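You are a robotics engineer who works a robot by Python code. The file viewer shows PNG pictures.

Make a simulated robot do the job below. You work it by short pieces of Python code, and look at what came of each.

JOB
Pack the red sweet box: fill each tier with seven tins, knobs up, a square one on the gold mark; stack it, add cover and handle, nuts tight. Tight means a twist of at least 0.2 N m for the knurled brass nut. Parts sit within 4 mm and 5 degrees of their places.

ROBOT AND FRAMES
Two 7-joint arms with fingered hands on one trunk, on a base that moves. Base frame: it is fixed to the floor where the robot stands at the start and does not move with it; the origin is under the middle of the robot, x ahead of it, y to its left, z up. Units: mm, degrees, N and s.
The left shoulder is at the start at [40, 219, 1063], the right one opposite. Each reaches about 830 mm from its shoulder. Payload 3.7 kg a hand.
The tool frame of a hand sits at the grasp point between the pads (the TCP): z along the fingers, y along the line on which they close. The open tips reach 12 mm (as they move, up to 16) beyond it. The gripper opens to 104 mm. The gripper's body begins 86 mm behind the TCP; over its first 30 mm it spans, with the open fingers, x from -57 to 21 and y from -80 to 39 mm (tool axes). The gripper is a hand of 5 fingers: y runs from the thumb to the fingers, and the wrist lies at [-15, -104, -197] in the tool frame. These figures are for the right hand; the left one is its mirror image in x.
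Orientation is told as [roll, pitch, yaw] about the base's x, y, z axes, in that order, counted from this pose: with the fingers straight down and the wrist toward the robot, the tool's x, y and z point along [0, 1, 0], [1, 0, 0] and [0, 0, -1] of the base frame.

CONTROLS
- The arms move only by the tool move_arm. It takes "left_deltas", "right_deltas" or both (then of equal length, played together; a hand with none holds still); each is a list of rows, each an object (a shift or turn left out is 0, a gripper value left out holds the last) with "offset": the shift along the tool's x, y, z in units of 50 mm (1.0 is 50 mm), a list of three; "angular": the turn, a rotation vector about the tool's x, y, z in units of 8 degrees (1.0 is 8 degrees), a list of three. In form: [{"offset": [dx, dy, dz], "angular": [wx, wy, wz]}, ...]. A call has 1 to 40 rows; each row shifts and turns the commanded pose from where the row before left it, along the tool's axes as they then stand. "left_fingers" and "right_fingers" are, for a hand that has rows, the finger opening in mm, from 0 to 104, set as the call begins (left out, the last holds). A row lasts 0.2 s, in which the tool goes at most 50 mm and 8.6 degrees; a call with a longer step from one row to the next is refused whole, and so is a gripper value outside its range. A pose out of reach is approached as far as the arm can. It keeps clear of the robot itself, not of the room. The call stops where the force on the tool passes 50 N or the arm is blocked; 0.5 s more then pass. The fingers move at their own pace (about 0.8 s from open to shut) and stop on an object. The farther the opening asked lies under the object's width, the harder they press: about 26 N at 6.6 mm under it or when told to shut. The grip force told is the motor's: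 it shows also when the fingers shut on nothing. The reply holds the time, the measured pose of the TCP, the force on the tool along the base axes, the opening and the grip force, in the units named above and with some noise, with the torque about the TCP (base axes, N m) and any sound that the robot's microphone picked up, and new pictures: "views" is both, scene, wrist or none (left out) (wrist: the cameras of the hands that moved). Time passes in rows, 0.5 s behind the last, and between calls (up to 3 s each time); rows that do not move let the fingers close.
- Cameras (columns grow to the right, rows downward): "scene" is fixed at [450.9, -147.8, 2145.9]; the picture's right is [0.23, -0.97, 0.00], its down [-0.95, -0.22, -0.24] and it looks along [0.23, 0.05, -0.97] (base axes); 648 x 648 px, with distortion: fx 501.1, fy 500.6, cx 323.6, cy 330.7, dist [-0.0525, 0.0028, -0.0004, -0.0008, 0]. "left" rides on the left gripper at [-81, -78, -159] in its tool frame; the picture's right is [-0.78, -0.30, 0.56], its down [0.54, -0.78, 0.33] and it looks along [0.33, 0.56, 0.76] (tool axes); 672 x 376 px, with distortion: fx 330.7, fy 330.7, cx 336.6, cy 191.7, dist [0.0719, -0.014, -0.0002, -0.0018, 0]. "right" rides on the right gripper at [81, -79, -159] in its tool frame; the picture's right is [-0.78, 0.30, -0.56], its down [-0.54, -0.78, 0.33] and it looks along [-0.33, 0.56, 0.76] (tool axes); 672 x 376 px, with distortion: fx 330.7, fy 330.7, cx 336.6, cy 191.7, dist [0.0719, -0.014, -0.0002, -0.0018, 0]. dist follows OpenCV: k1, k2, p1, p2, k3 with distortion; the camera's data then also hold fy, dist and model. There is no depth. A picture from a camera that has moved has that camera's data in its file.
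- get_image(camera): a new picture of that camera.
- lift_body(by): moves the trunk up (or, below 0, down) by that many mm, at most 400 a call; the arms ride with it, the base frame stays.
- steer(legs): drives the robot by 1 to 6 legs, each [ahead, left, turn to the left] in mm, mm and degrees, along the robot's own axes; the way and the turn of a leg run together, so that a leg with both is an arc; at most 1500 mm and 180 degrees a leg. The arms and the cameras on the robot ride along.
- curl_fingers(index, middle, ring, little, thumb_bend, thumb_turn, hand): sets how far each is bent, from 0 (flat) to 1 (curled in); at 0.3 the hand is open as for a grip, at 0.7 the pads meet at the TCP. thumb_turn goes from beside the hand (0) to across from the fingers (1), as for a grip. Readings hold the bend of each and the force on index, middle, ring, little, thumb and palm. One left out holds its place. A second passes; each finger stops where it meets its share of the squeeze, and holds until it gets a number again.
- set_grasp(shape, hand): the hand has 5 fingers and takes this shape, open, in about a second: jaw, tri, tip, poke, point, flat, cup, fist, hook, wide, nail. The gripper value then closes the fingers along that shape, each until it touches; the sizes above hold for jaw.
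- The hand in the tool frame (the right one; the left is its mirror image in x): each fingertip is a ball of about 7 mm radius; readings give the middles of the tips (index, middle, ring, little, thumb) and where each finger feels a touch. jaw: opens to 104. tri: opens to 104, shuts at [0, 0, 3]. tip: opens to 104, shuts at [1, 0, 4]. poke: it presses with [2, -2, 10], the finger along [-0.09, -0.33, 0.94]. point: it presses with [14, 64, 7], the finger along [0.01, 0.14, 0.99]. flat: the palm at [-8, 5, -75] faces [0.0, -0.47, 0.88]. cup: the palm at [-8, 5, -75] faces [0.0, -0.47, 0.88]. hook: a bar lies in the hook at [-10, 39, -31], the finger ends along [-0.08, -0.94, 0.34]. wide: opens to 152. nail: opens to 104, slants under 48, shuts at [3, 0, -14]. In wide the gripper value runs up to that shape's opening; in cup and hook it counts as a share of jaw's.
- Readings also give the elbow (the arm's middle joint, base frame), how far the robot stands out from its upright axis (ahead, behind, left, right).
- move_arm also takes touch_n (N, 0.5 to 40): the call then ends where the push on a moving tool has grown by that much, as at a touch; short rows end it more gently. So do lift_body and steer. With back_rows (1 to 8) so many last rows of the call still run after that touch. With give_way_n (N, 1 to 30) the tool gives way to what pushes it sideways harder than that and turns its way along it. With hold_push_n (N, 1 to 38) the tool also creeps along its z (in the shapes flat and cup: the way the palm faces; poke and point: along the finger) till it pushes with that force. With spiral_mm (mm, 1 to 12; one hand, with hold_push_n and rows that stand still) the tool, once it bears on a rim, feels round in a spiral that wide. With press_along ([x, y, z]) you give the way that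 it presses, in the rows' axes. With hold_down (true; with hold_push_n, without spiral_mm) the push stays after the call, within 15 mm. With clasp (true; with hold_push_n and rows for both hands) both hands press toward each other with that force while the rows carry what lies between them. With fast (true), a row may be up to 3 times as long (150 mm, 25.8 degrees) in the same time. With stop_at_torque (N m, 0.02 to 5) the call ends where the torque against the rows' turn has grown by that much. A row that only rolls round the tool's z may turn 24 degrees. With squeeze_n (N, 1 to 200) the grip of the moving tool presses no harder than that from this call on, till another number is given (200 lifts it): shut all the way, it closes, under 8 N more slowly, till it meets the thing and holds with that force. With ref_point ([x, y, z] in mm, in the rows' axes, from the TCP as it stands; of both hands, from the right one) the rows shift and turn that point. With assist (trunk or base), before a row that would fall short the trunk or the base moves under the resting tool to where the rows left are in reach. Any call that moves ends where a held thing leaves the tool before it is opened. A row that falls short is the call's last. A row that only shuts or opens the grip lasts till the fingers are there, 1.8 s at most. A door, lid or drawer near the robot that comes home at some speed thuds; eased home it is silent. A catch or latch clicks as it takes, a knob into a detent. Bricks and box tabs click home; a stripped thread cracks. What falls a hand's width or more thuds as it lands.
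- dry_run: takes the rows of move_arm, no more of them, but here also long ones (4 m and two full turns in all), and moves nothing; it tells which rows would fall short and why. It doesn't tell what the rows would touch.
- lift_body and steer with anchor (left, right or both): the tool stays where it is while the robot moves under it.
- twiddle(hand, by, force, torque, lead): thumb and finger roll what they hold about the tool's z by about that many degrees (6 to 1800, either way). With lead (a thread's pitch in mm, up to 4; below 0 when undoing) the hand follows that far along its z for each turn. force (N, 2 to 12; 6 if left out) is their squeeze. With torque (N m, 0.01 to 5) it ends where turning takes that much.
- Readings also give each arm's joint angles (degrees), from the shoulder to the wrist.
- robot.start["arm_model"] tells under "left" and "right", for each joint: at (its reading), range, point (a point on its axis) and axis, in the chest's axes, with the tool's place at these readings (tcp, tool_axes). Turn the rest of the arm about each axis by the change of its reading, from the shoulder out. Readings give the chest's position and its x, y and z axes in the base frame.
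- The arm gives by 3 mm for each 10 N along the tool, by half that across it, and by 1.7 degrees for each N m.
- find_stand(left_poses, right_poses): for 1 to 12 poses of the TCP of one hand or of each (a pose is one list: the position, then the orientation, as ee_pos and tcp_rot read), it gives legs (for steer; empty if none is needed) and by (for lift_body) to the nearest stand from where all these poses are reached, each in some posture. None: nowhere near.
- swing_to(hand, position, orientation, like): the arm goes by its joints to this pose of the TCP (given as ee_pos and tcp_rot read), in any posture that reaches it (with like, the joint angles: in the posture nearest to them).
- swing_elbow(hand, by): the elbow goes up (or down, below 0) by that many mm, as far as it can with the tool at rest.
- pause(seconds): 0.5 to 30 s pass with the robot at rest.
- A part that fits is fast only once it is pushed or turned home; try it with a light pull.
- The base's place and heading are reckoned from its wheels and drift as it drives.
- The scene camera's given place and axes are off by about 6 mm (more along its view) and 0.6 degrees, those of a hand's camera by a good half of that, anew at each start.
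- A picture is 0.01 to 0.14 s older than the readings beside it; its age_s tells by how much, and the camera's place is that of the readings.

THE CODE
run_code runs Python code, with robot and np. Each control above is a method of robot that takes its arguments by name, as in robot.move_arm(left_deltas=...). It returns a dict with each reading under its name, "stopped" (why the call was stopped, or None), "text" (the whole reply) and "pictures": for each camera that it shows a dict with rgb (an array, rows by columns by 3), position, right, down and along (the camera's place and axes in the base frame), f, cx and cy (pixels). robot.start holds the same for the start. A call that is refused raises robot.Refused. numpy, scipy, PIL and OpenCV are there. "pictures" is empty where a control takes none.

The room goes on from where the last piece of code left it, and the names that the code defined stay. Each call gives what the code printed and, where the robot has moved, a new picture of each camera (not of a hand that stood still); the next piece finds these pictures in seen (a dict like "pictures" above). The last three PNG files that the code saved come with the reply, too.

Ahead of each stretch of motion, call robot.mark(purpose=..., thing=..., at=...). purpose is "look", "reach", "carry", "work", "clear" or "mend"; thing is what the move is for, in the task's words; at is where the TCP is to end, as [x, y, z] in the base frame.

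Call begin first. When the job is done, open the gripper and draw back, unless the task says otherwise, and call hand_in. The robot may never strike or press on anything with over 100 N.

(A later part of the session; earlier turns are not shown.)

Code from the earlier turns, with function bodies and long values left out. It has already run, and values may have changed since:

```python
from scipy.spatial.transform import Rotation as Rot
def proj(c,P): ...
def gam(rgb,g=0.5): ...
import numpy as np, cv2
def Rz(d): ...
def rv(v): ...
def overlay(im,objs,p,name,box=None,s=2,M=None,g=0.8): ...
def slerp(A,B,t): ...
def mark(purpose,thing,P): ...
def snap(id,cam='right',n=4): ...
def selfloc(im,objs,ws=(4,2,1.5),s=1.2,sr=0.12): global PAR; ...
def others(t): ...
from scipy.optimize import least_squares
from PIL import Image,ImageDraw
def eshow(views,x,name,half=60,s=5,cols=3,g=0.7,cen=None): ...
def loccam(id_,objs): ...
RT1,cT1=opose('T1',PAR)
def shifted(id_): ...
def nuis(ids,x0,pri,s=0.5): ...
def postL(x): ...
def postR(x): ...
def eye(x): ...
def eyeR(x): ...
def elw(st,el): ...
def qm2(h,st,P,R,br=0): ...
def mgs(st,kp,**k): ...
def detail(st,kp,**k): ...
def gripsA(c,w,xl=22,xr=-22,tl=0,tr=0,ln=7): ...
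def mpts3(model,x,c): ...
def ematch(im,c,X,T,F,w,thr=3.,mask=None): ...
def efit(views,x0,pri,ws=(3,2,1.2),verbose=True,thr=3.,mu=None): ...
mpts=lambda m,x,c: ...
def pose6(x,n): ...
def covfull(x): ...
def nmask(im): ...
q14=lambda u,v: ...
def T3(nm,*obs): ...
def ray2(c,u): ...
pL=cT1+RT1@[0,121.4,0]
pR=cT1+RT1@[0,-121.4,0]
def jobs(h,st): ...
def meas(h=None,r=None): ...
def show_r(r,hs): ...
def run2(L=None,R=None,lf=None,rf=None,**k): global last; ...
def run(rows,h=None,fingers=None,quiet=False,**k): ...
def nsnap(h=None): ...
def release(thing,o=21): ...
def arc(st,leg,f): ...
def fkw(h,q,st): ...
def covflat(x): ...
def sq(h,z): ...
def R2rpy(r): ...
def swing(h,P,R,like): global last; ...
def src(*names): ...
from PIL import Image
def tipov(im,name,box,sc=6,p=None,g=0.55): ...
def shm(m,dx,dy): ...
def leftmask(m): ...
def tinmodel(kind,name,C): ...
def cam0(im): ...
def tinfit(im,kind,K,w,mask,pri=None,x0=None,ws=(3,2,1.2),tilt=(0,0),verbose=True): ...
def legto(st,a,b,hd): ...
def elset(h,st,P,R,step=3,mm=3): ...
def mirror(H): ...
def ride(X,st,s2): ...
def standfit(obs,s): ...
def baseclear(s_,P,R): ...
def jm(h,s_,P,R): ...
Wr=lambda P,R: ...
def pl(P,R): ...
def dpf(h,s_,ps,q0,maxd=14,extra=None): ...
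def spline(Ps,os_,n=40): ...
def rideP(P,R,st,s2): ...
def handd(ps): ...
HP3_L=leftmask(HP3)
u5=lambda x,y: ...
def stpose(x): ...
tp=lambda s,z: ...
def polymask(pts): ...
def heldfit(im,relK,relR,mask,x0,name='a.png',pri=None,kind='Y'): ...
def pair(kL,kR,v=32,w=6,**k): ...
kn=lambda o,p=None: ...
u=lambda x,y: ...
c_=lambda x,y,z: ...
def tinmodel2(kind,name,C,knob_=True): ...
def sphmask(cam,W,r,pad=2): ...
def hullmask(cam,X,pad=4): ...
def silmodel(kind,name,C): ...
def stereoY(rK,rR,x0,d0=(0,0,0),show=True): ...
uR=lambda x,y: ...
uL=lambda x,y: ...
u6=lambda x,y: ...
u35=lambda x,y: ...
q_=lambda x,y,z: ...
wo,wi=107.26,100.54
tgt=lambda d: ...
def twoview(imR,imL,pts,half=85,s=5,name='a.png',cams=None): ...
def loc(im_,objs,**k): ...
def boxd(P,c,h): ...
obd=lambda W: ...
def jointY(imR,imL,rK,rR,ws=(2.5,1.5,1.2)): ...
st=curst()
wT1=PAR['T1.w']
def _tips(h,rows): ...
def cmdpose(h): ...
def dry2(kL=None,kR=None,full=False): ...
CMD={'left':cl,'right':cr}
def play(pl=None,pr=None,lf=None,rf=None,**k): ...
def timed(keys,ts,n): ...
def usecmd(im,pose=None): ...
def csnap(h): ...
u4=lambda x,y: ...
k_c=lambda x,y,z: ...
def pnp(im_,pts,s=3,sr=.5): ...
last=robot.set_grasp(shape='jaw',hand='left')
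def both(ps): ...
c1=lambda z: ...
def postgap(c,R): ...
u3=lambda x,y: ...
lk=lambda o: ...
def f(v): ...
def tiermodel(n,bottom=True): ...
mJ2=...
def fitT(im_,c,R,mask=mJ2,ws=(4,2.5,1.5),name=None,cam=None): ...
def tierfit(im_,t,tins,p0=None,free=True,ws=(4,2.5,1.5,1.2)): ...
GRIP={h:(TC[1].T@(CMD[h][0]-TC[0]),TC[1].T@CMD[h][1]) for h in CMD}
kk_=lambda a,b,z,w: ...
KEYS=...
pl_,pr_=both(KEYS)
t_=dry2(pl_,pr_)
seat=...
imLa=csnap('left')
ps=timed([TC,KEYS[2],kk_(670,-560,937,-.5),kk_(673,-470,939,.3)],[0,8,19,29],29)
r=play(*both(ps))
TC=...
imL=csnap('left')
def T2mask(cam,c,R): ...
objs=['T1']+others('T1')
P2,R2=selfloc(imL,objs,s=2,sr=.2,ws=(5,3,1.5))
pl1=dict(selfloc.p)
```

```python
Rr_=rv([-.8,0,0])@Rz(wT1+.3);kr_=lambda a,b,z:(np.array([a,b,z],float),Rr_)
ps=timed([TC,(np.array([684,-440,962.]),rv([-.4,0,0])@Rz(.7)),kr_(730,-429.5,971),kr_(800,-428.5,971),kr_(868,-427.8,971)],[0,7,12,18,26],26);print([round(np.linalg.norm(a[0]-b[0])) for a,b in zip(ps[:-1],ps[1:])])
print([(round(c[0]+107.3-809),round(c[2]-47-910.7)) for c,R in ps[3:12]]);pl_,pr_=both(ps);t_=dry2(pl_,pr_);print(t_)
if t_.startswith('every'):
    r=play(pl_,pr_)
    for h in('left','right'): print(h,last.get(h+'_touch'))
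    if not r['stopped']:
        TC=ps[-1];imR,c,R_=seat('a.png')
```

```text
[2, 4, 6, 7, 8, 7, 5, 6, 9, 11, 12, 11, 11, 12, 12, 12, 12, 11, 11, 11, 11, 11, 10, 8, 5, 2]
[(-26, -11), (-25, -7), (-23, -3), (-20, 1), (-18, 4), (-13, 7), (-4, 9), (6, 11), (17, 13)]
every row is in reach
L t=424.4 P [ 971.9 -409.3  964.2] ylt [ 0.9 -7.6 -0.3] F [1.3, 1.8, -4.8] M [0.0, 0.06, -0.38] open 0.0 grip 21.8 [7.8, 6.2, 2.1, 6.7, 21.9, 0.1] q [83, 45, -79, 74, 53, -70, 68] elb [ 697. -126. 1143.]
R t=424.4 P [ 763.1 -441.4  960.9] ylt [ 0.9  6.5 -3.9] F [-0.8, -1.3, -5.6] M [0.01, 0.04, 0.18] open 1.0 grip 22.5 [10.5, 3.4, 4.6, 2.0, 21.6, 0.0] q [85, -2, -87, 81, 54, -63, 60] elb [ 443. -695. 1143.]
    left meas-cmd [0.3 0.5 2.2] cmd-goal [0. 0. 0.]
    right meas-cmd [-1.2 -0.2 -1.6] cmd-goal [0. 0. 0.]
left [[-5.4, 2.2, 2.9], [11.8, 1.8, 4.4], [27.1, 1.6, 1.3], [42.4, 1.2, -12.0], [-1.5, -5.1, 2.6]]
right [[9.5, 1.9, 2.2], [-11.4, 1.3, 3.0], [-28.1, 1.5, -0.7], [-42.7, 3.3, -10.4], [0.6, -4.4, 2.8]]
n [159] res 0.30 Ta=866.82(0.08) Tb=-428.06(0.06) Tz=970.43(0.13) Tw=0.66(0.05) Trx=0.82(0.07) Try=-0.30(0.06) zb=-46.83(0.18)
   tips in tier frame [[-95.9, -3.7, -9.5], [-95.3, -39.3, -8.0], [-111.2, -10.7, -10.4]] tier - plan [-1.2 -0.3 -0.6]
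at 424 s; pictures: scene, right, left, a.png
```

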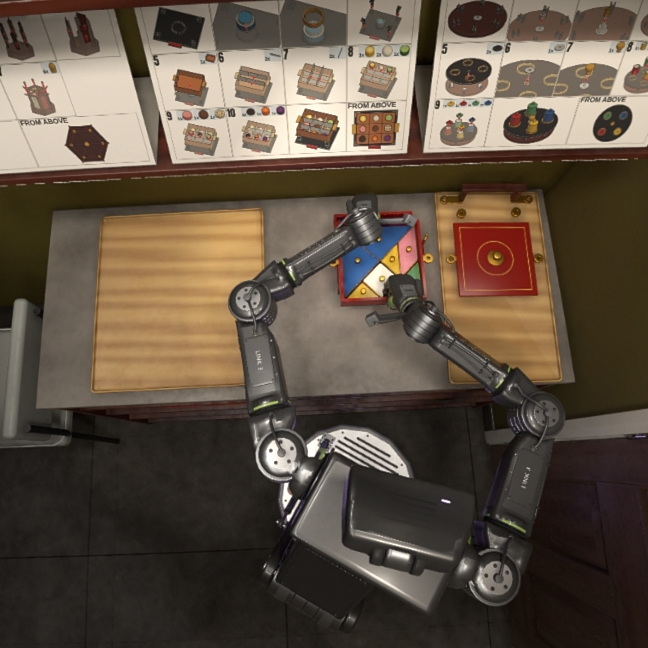

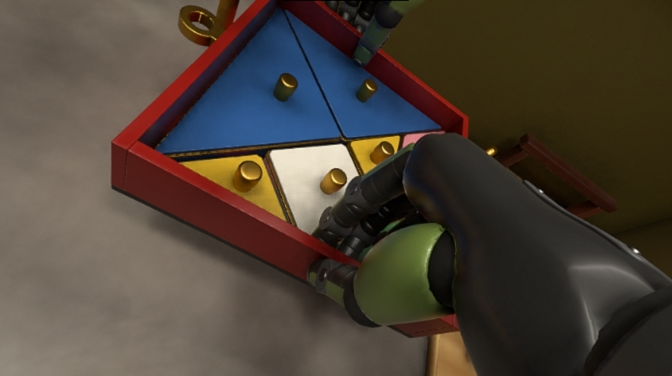

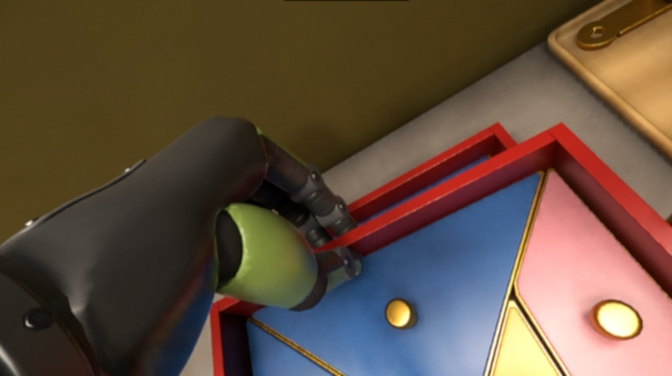

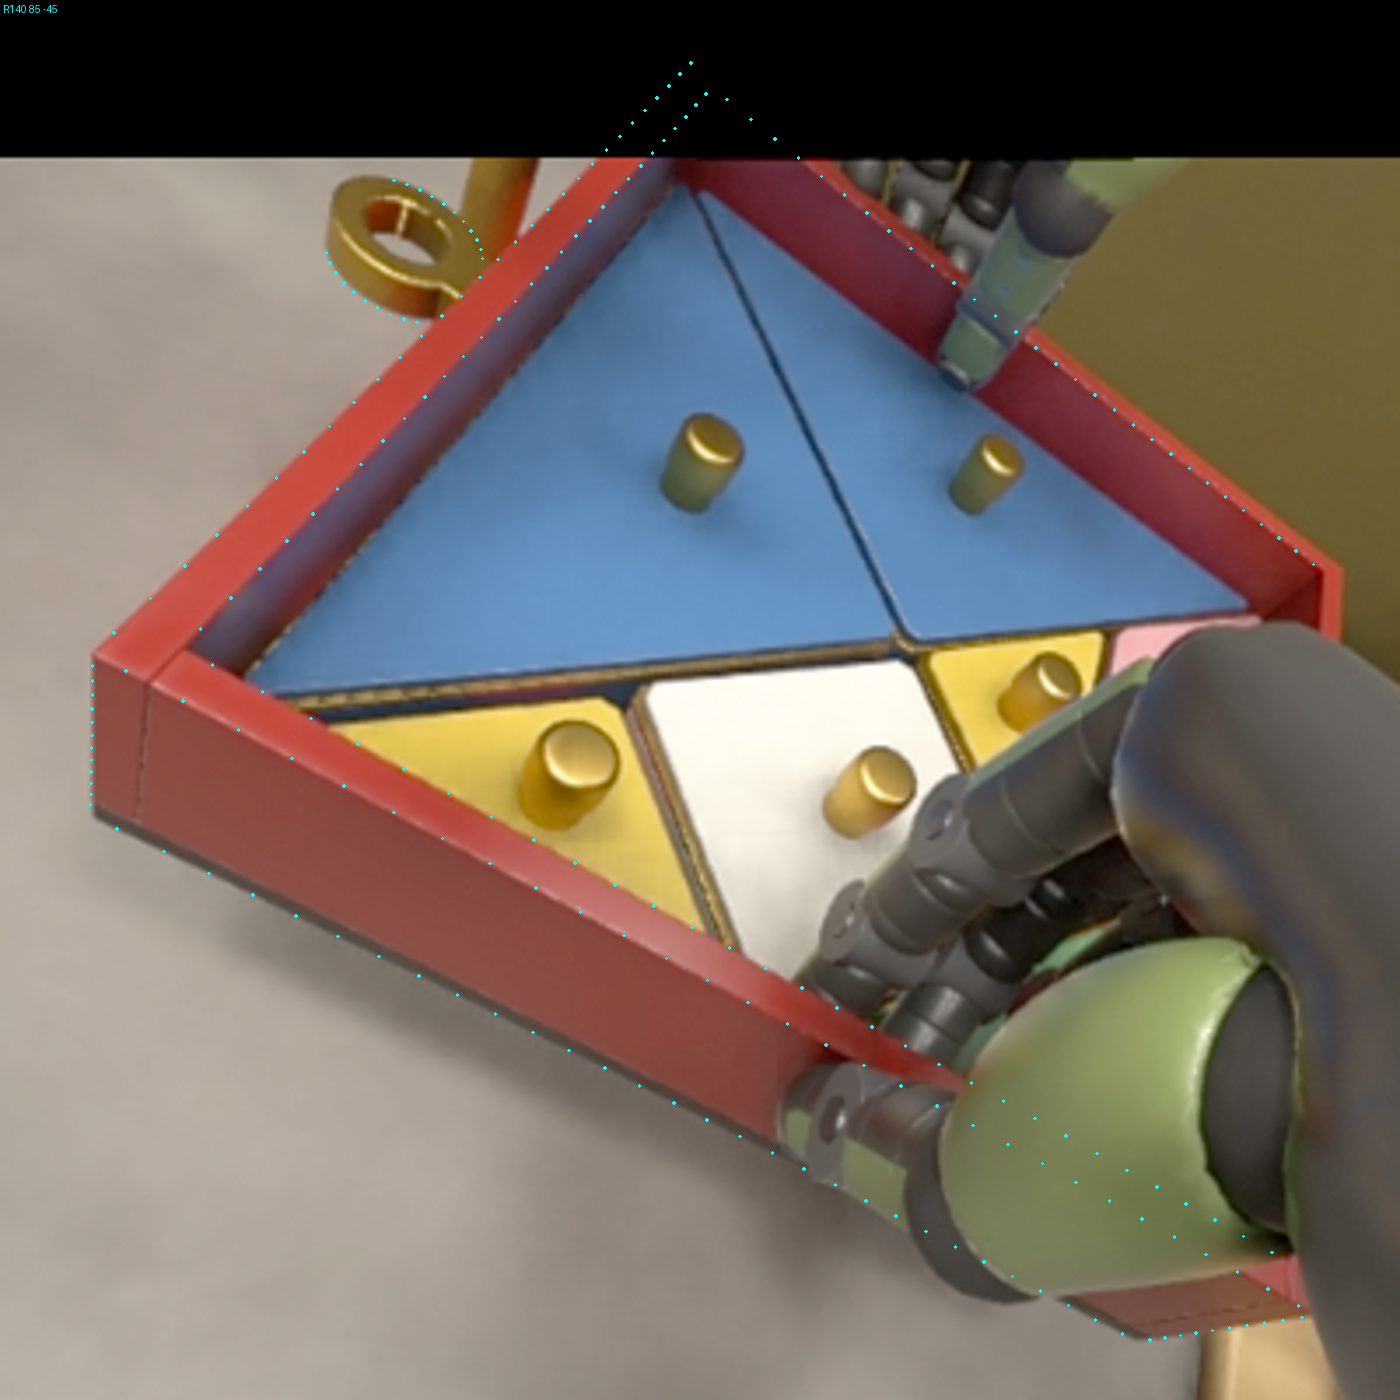

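```python
def camn(c0,n):
    def f(x):
        c=dict(c0);dR=rv([x[n+'rx'],x[n+'ry'],x[n+'rz']]);pv=c0.get('pivot',c0['position']);c['position']=pv+dR@(c0['position']-pv)+[x[n+'x'],x[n+'y'],x[n+'z']]
        for k_ in('right','down','along'): c[k_]=dR@c0[k_]
        return c
    return f
def addn(n,x,pri,s=1.5,sr=.3):
    for f in 'xyz': x[n+f]=0.;pri[n+f]=s;x[n+'r'+f]=0.;pri[n+'r'+f]=sr
def hcam(im_):
    c=dict(cam0(im_));c['pivot']=meas(im_['cam'],im_['r'])[0];return c
RT1=Rz(wT1);I3=np.eye(3);LN=lambda R,t,A,B,k=30:('l',R,t,A,B,k)
def T2left(x):
    R,t=pose6(x,'T');return [LN(R,t,(wo,-wo+3,0),(wo,-15,0)),LN(R,t,(wi,-wi+3,0),(wi,-15,0)),LN(R,t,(wo-3,-wo,0),(10,-wo,0)),LN(R,t,(wi-3,-wi,0),(10,-wi,0),15),LN(R,t,(wo-3,wo,0),(20,wo,0),15),LN(R,t,(wi-3,wi,0),(20,wi,0),15)]
imL=csnap('left')
def over(views,x,name,box,s,g=.6):
    T=[]
    for (im_,c,m,mk),b in zip(views,box):
        c=c(x) if callable(c) else c;uv=proj(c,mpts(m,x,c)[0]);a=Image.fromarray(gam(im_['c']['rgb'],g)).crop(b).resize((int((b[2]-b[0])*s),int((b[3]-b[1])*s)),Image.BICUBIC);d=ImageDraw.Draw(a)
        for q in (uv-b[:2]+.5)*s: d.ellipse([q[0]-1.3,q[1]-1.3,q[0]+1.3,q[1]+1.3],fill=(0,255,255))
        T.append(a)
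    S_=Image.new('RGB',(sum(a.width for a in T),max(a.height for a in T)));o=0
    for a in T: S_.paste(a,(o,0));o+=a.width
    S_.save(name)
x={'Ta':c[0],'Tb':c[1],'Tz':c[2],'Tw':.66,'Trx':.8,'Try':-.3,'zb':-47.};pri=dict(Ta=4,Tb=4,Tz=4,Tw=2,Trx=2,Try=2);addn('R0',x,pri,1.2,.25);addn('L0',x,pri,1.2,.25);x['L0rz']=-.6;x['R0rz']=.2
mR_=lambda x:tiermodel('T')(x)+[('s',I3,pL,22,50,6.35,14),('s',I3,pR,70,76,3.9,4),('c',I3,pR,77.5,3.4,120,240)]
mL_=lambda x:T2left(x)+[LN(RT1,cT1,(wo,-wo+3,0),(wo,-10,0)),LN(RT1,cT1,(wi,-wi+3,0),(wi,-10,0)),LN(RT1,cT1,(wo-2,-wo,0),(wo-18,-wo,0),8)]
V=[(imR,camn(hcam(imR),'R0'),mR_,mJ2),(imL,camn(hcam(imL),'L0'),mL_,HP3_L)]
over(V,x,'b.png',[(160,0,520,200),(330,90,672,260)],2.8)
x=efit(V,x,pri,ws=(5,3,1.5),verbose=2);over(V,x,'a.png',[(160,0,520,200),(330,90,672,260)],2.8)
```

```text
n [193, 143] res 0.39 Ta=866.52(0.26) Tb=-427.90(0.27) Tz=969.73(0.39) Tw=0.90(0.12) Trx=0.64(0.17) Try=-0.21(0.18) R0x=-0.29(0.24) R0rx=-0.19(0.17) R0y=-0.34(0.47) R0ry=0.11(0.18) R0z=-0.40(0.56) R0rz=0.25(0.13) L0x=0.33(0.29) L0rx=0.04(0.14) L0y=1.69(0.22) L0ry=0.37(0.16) L0z=0.21(0.42) L0rz=-0.38(0.09)
at 424 s; pictures: b.png, a.png
```

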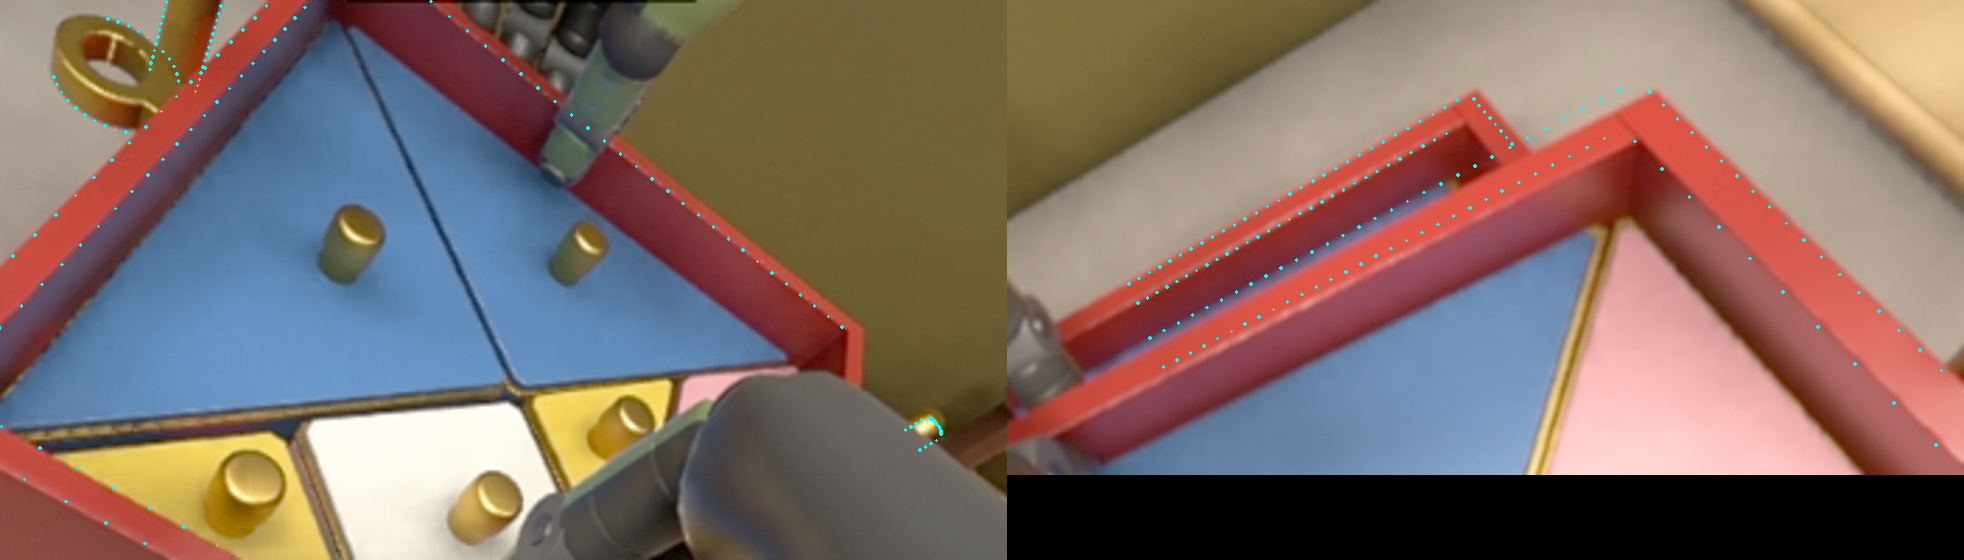

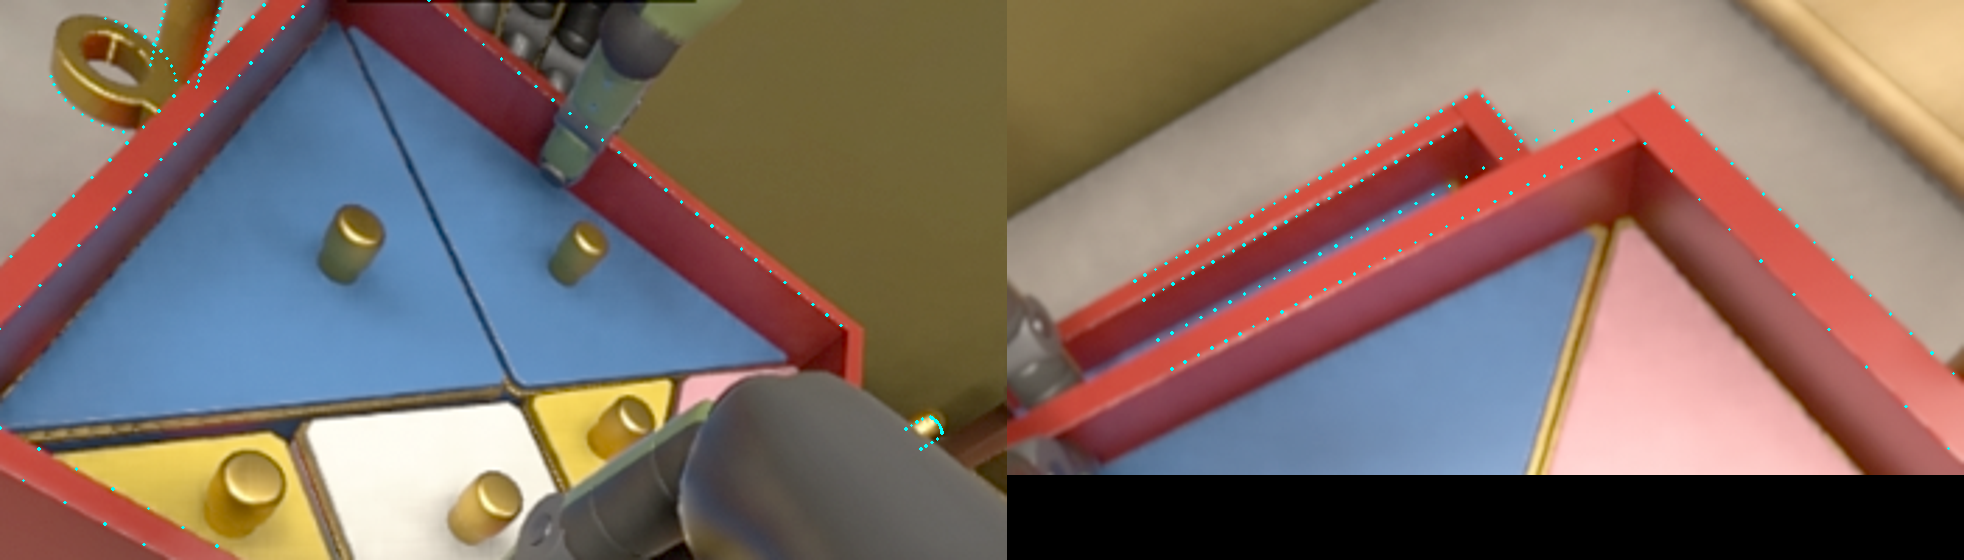

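```python
def ptfit(obs,x0,pri,mu=None):
    names=list(pri);v0=np.array([x0[k_] for k_ in names]);m0=np.array([(mu or x0)[k_] for k_ in names]);sg=np.array([pri[k_] for k_ in names])
    def f(u):
        q=dict(x0);q.update(zip(names,v0+(u-10)*sg));return np.r_[np.concatenate([(proj(c(q) if callable(c) else c,np.array([X(q) if callable(X) else X],float))[0]-uv)/s for c,X,uv,s in obs]),(v0+(u-10)*sg-m0)/sg]
    r=least_squares(f,np.full(len(names),10.),diff_step=1e-5);q=dict(x0);q.update(zip(names,v0+(r.x-10)*sg));print('res',r.fun[:-len(names)].round(1),{k_:round(float(q[k_]),2) for k_ in names});return q
onT=lambda X:(lambda q:pose6(q,'T')[1]+pose6(q,'T')[0]@X);on1=lambda X:cT1+RT1@X
x0={'Ta':c[0],'Tb':c[1],'Tz':c[2],'Tw':.66,'Trx':.8,'Try':-.3,'zb':-47.};pri=dict(Ta=4,Tb=4,Tz=4,Tw=2,Trx=2,Try=2);addn('R0',x0,pri,1.2,.25);addn('L0',x0,pri,1.5,.35);x0['L0rz']=-.6;x0['R0rz']=.2
fR,fL=V[0][1],V[1][1];uLL=lambda x,y:np.array([330+(x-1008)/2.8-.5,90+y/2.8-.5]);uRR=lambda x,y:np.array([85+x/3.5-.5,-45+y/3.5-.5])
obs=[(fL,onT([wo,-wo,0]),uLL(1657,91),.5),(fL,onT([wi,-wi,0]),uLL(1645,141),.5),(fL,on1([wo,-wo,0]),uLL(1478,90),.5),(fL,on1([wi,-wi,0]),uLL(1465,120),.5),(fL,onT([wo,wo,0]),np.array([211.5,303]),1.5),
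     (fR,onT([-wo,wo,0]),uRR(92,655),.5),(fR,onT([-wo,wo,-47]),uRR(95,818),.5),(fR,onT([wo,-wo,0]),uRR(1342,570),.5),(fR,onT([-wo,-wo,-47]),uRR(1142,1338),.5),(fR,onT([0,121.6,-4]),uRR(406,228),.7),(fR,pR+[0,0,78],np.array([160+926/2.8-.5,424/2.8-.5]),.7)]
x1=ptfit(obs,x0,pri)
x=efit(V,x1,pri,ws=(2,1.5,1.2),verbose=2,mu=x0);over(V,x,'a.png',[(160,0,520,200),(330,90,672,260)],2.8)
S=snap('Sx4','scene',10);Image.fromarray(gam(S['c']['rgb'][200:320,315:455],.7)).resize((1260,1080),Image.BICUBIC).save('b.png')
```

```text
res [ 1.1 -0.7 -1.4 -0.9 -0.3 -0.1  0.8  2.1 -0.8  1.4  1.1 -0.7 -2.1 -0.  -0.6 -0.7 -0.8  1.3  1.1  2.3  2.1 -2.1] {'Ta': 864.3, 'Tb': -428.04, 'Tz': 971.27, 'Tw': 0.67, 'Trx': 0.47, 'Try': -0.01, 'R0x': -2.76, 'R0rx': -0.25, 'R0y': 0.17, 'R0ry': 0.15, 'R0z': 0.95, 'R0rz': -0.16, 'L0x': -1.23, 'L0rx': 0.1, 'L0y': 1.52, 'L0ry': 0.92, 'L0z': 2.33, 'L0rz': 0.01}
n [190, 158] res 0.32 Ta=865.10(0.33) Tb=-428.02(0.29) Tz=971.09(0.38) Tw=0.73(0.12) Trx=0.90(0.18) Try=0.03(0.19) R0x=-1.78(0.32) R0rx=0.04(0.18) R0y=-0.10(0.48) R0ry=0.33(0.19) R0z=1.32(0.54) R0rz=0.07(0.12) L0x=0.05(0.35) L0rx=0.12(0.16) L0y=1.63(0.25) L0ry=0.67(0.20) L0z=1.18(0.45) L0rz=-0.22(0.10)
at 424 s; pictures: a.png, b.png
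```

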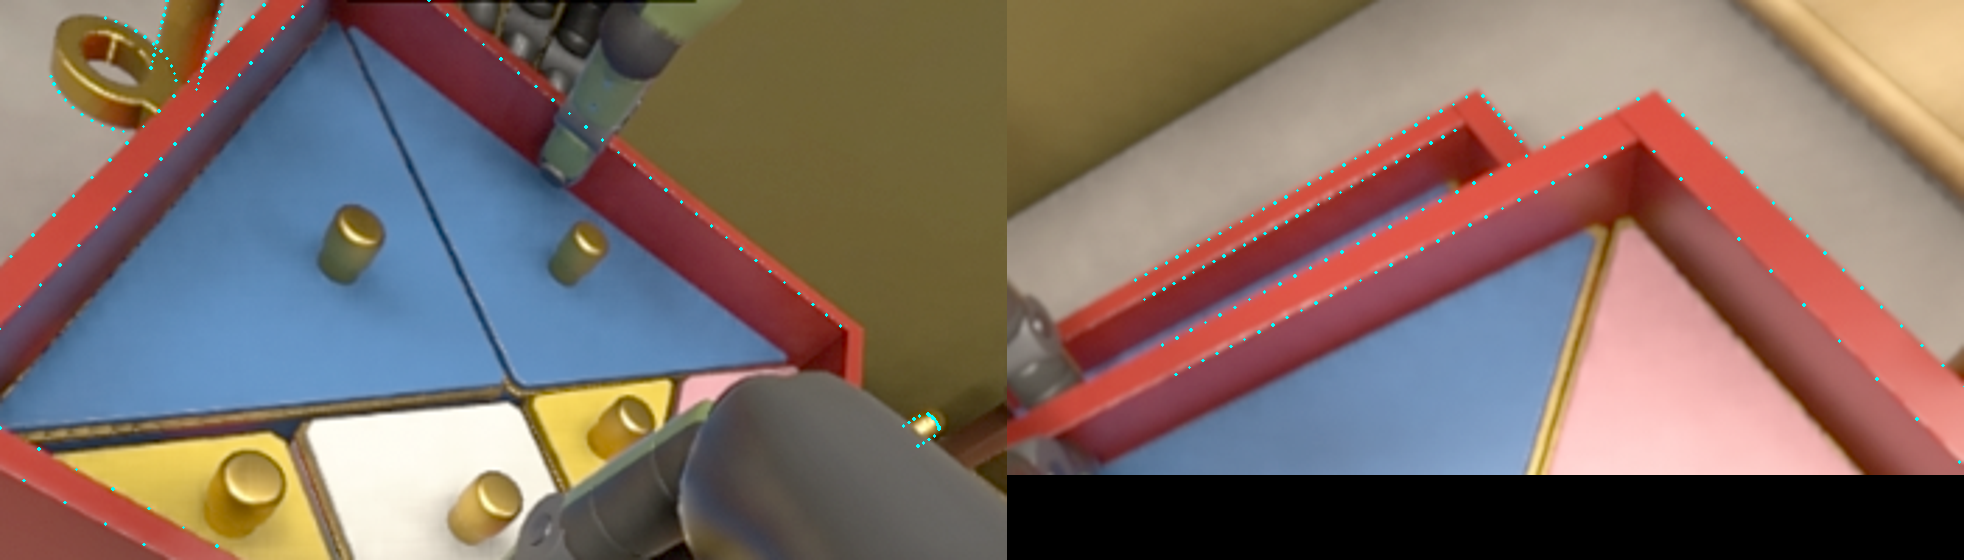

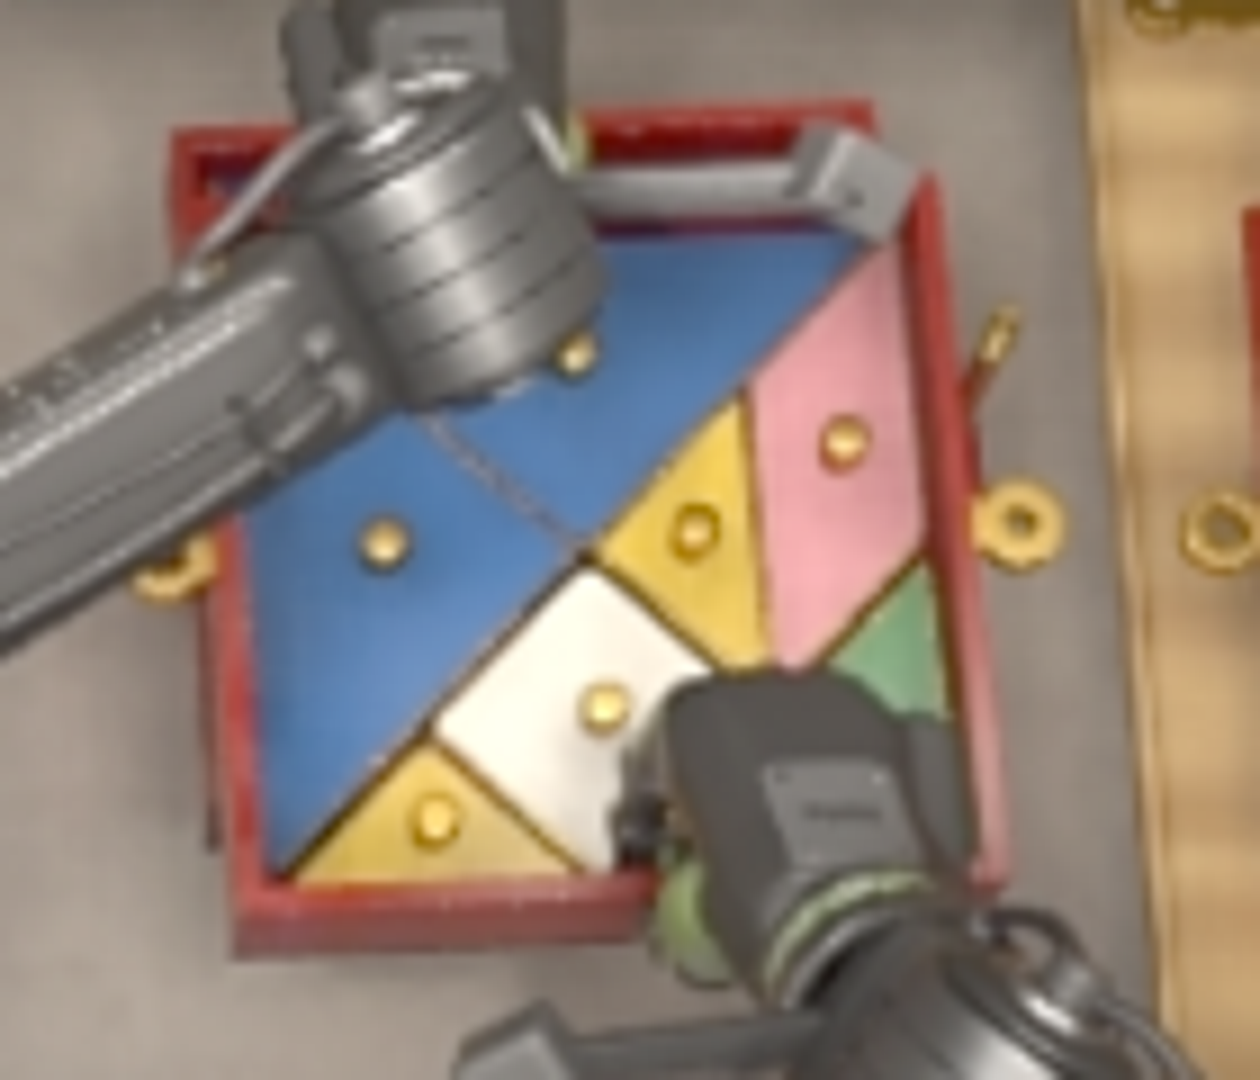

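```python
xA=dict(x);c0=TC[0];Rn_=rv([-.9,0,0])@Rz(-.1)@TC[1]
ps=timed([TC,(c0+[14,1.5,30],slerp(TC[1],Rn_,.6)),(c0+[34,3.4,42],Rn_),(c0+[50.5,4.3,40],Rn_),(c0+[51.3,4.3,35.5],Rn_)],[0,6,10,14,17],17)
print([(round(865.1+c_[0]-c0[0]+12.6-912),round(971.1+c_[2]-c0[2]-12-989)) for c_,R in ps]);pl_,pr_=both(ps);t_=dry2(pl_,pr_);print(t_)
if t_.startswith('every'):
    r=play(pl_,pr_)
    for h in('left','right'): print(h,last.get(h+'_touch'))
    if not r['stopped']:
        TC=ps[-1];imR,c,R_=seat()
        imL=csnap('left');S=snap('Sx5','scene',12)
        Image.fromarray(gam(imR['c']['rgb'][0:376,80:480],.6)).resize((1600,1504),Image.BICUBIC).save('a.png')
        Image.fromarray(gam(S['c']['rgb'][185:305,315:455],.7)).resize((1260,1080),Image.BICUBIC).save('b.png')
```

```text
[(-34, -30), (-34, -28), (-32, -24), (-30, -18), (-27, -11), (-24, -5), (-20, 0), (-16, 4), (-11, 8), (-5, 11), (0, 12), (5, 12), (10, 11), (14, 11), (16, 10), (17, 9), (17, 7), (17, 6)]
every row is in reach
L t=428.2 P [1023.  -405.5  997.7] ylt [ 0.7 -8.6  0.2] F [0.3, 1.2, -3.7] M [0.04, 0.0, -0.37] open 0.0 grip 21.9 [7.5, 5.3, 3.1, 6.5, 21.5, 0.0] q [86, 39, -76, 56, 57, -68, 54] elb [ 702. -162. 1161.]
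R t=428.2 P [ 814.6 -437.7  998.7] ylt [ 1.   5.3 -4.2] F [-1.3, -1.9, -4.6] M [-0.04, 0.04, 0.16] open 0.5 grip 22.1 [9.6, 3.7, 4.5, 1.8, 19.6, 0.1] q [88, -11, -84, 63, 60, -61, 49] elb [ 460. -650. 1169.]
    left meas-cmd [0.1 0.3 0.4] cmd-goal [0. 0. 0.]
    right meas-cmd [-1.  -0.7  0.5] cmd-goal [0. 0. 0.]
left [[-5.5, 1.8, 3.9], [12.4, 2.3, 3.9], [26.9, 2.5, 1.1], [43.4, 1.6, -13.2], [0.9, -5.2, 2.9]]
right [[6.4, 2.4, 4.4], [-10.3, 1.5, 2.6], [-27.2, 2.7, -1.3], [-41.6, 3.0, -8.7], [-0.5, -5.3, 4.5]]
n [164] res 0.40 Ta=917.51(0.09) Tb=-424.36(0.06) Tz=1006.08(0.14) Tw=0.57(0.05) Trx=0.43(0.07) Try=-0.51(0.06) zb=-47.81(0.20)
   tips in tier frame [[-96.3, -5.4, -10.2], [-94.7, -38.7, -7.4], [-112.4, -11.8, -10.0]] tier - plan [-1.8 -0.9 -0.4]
at 428 s; pictures: scene, right, left, a.png, b.png
```

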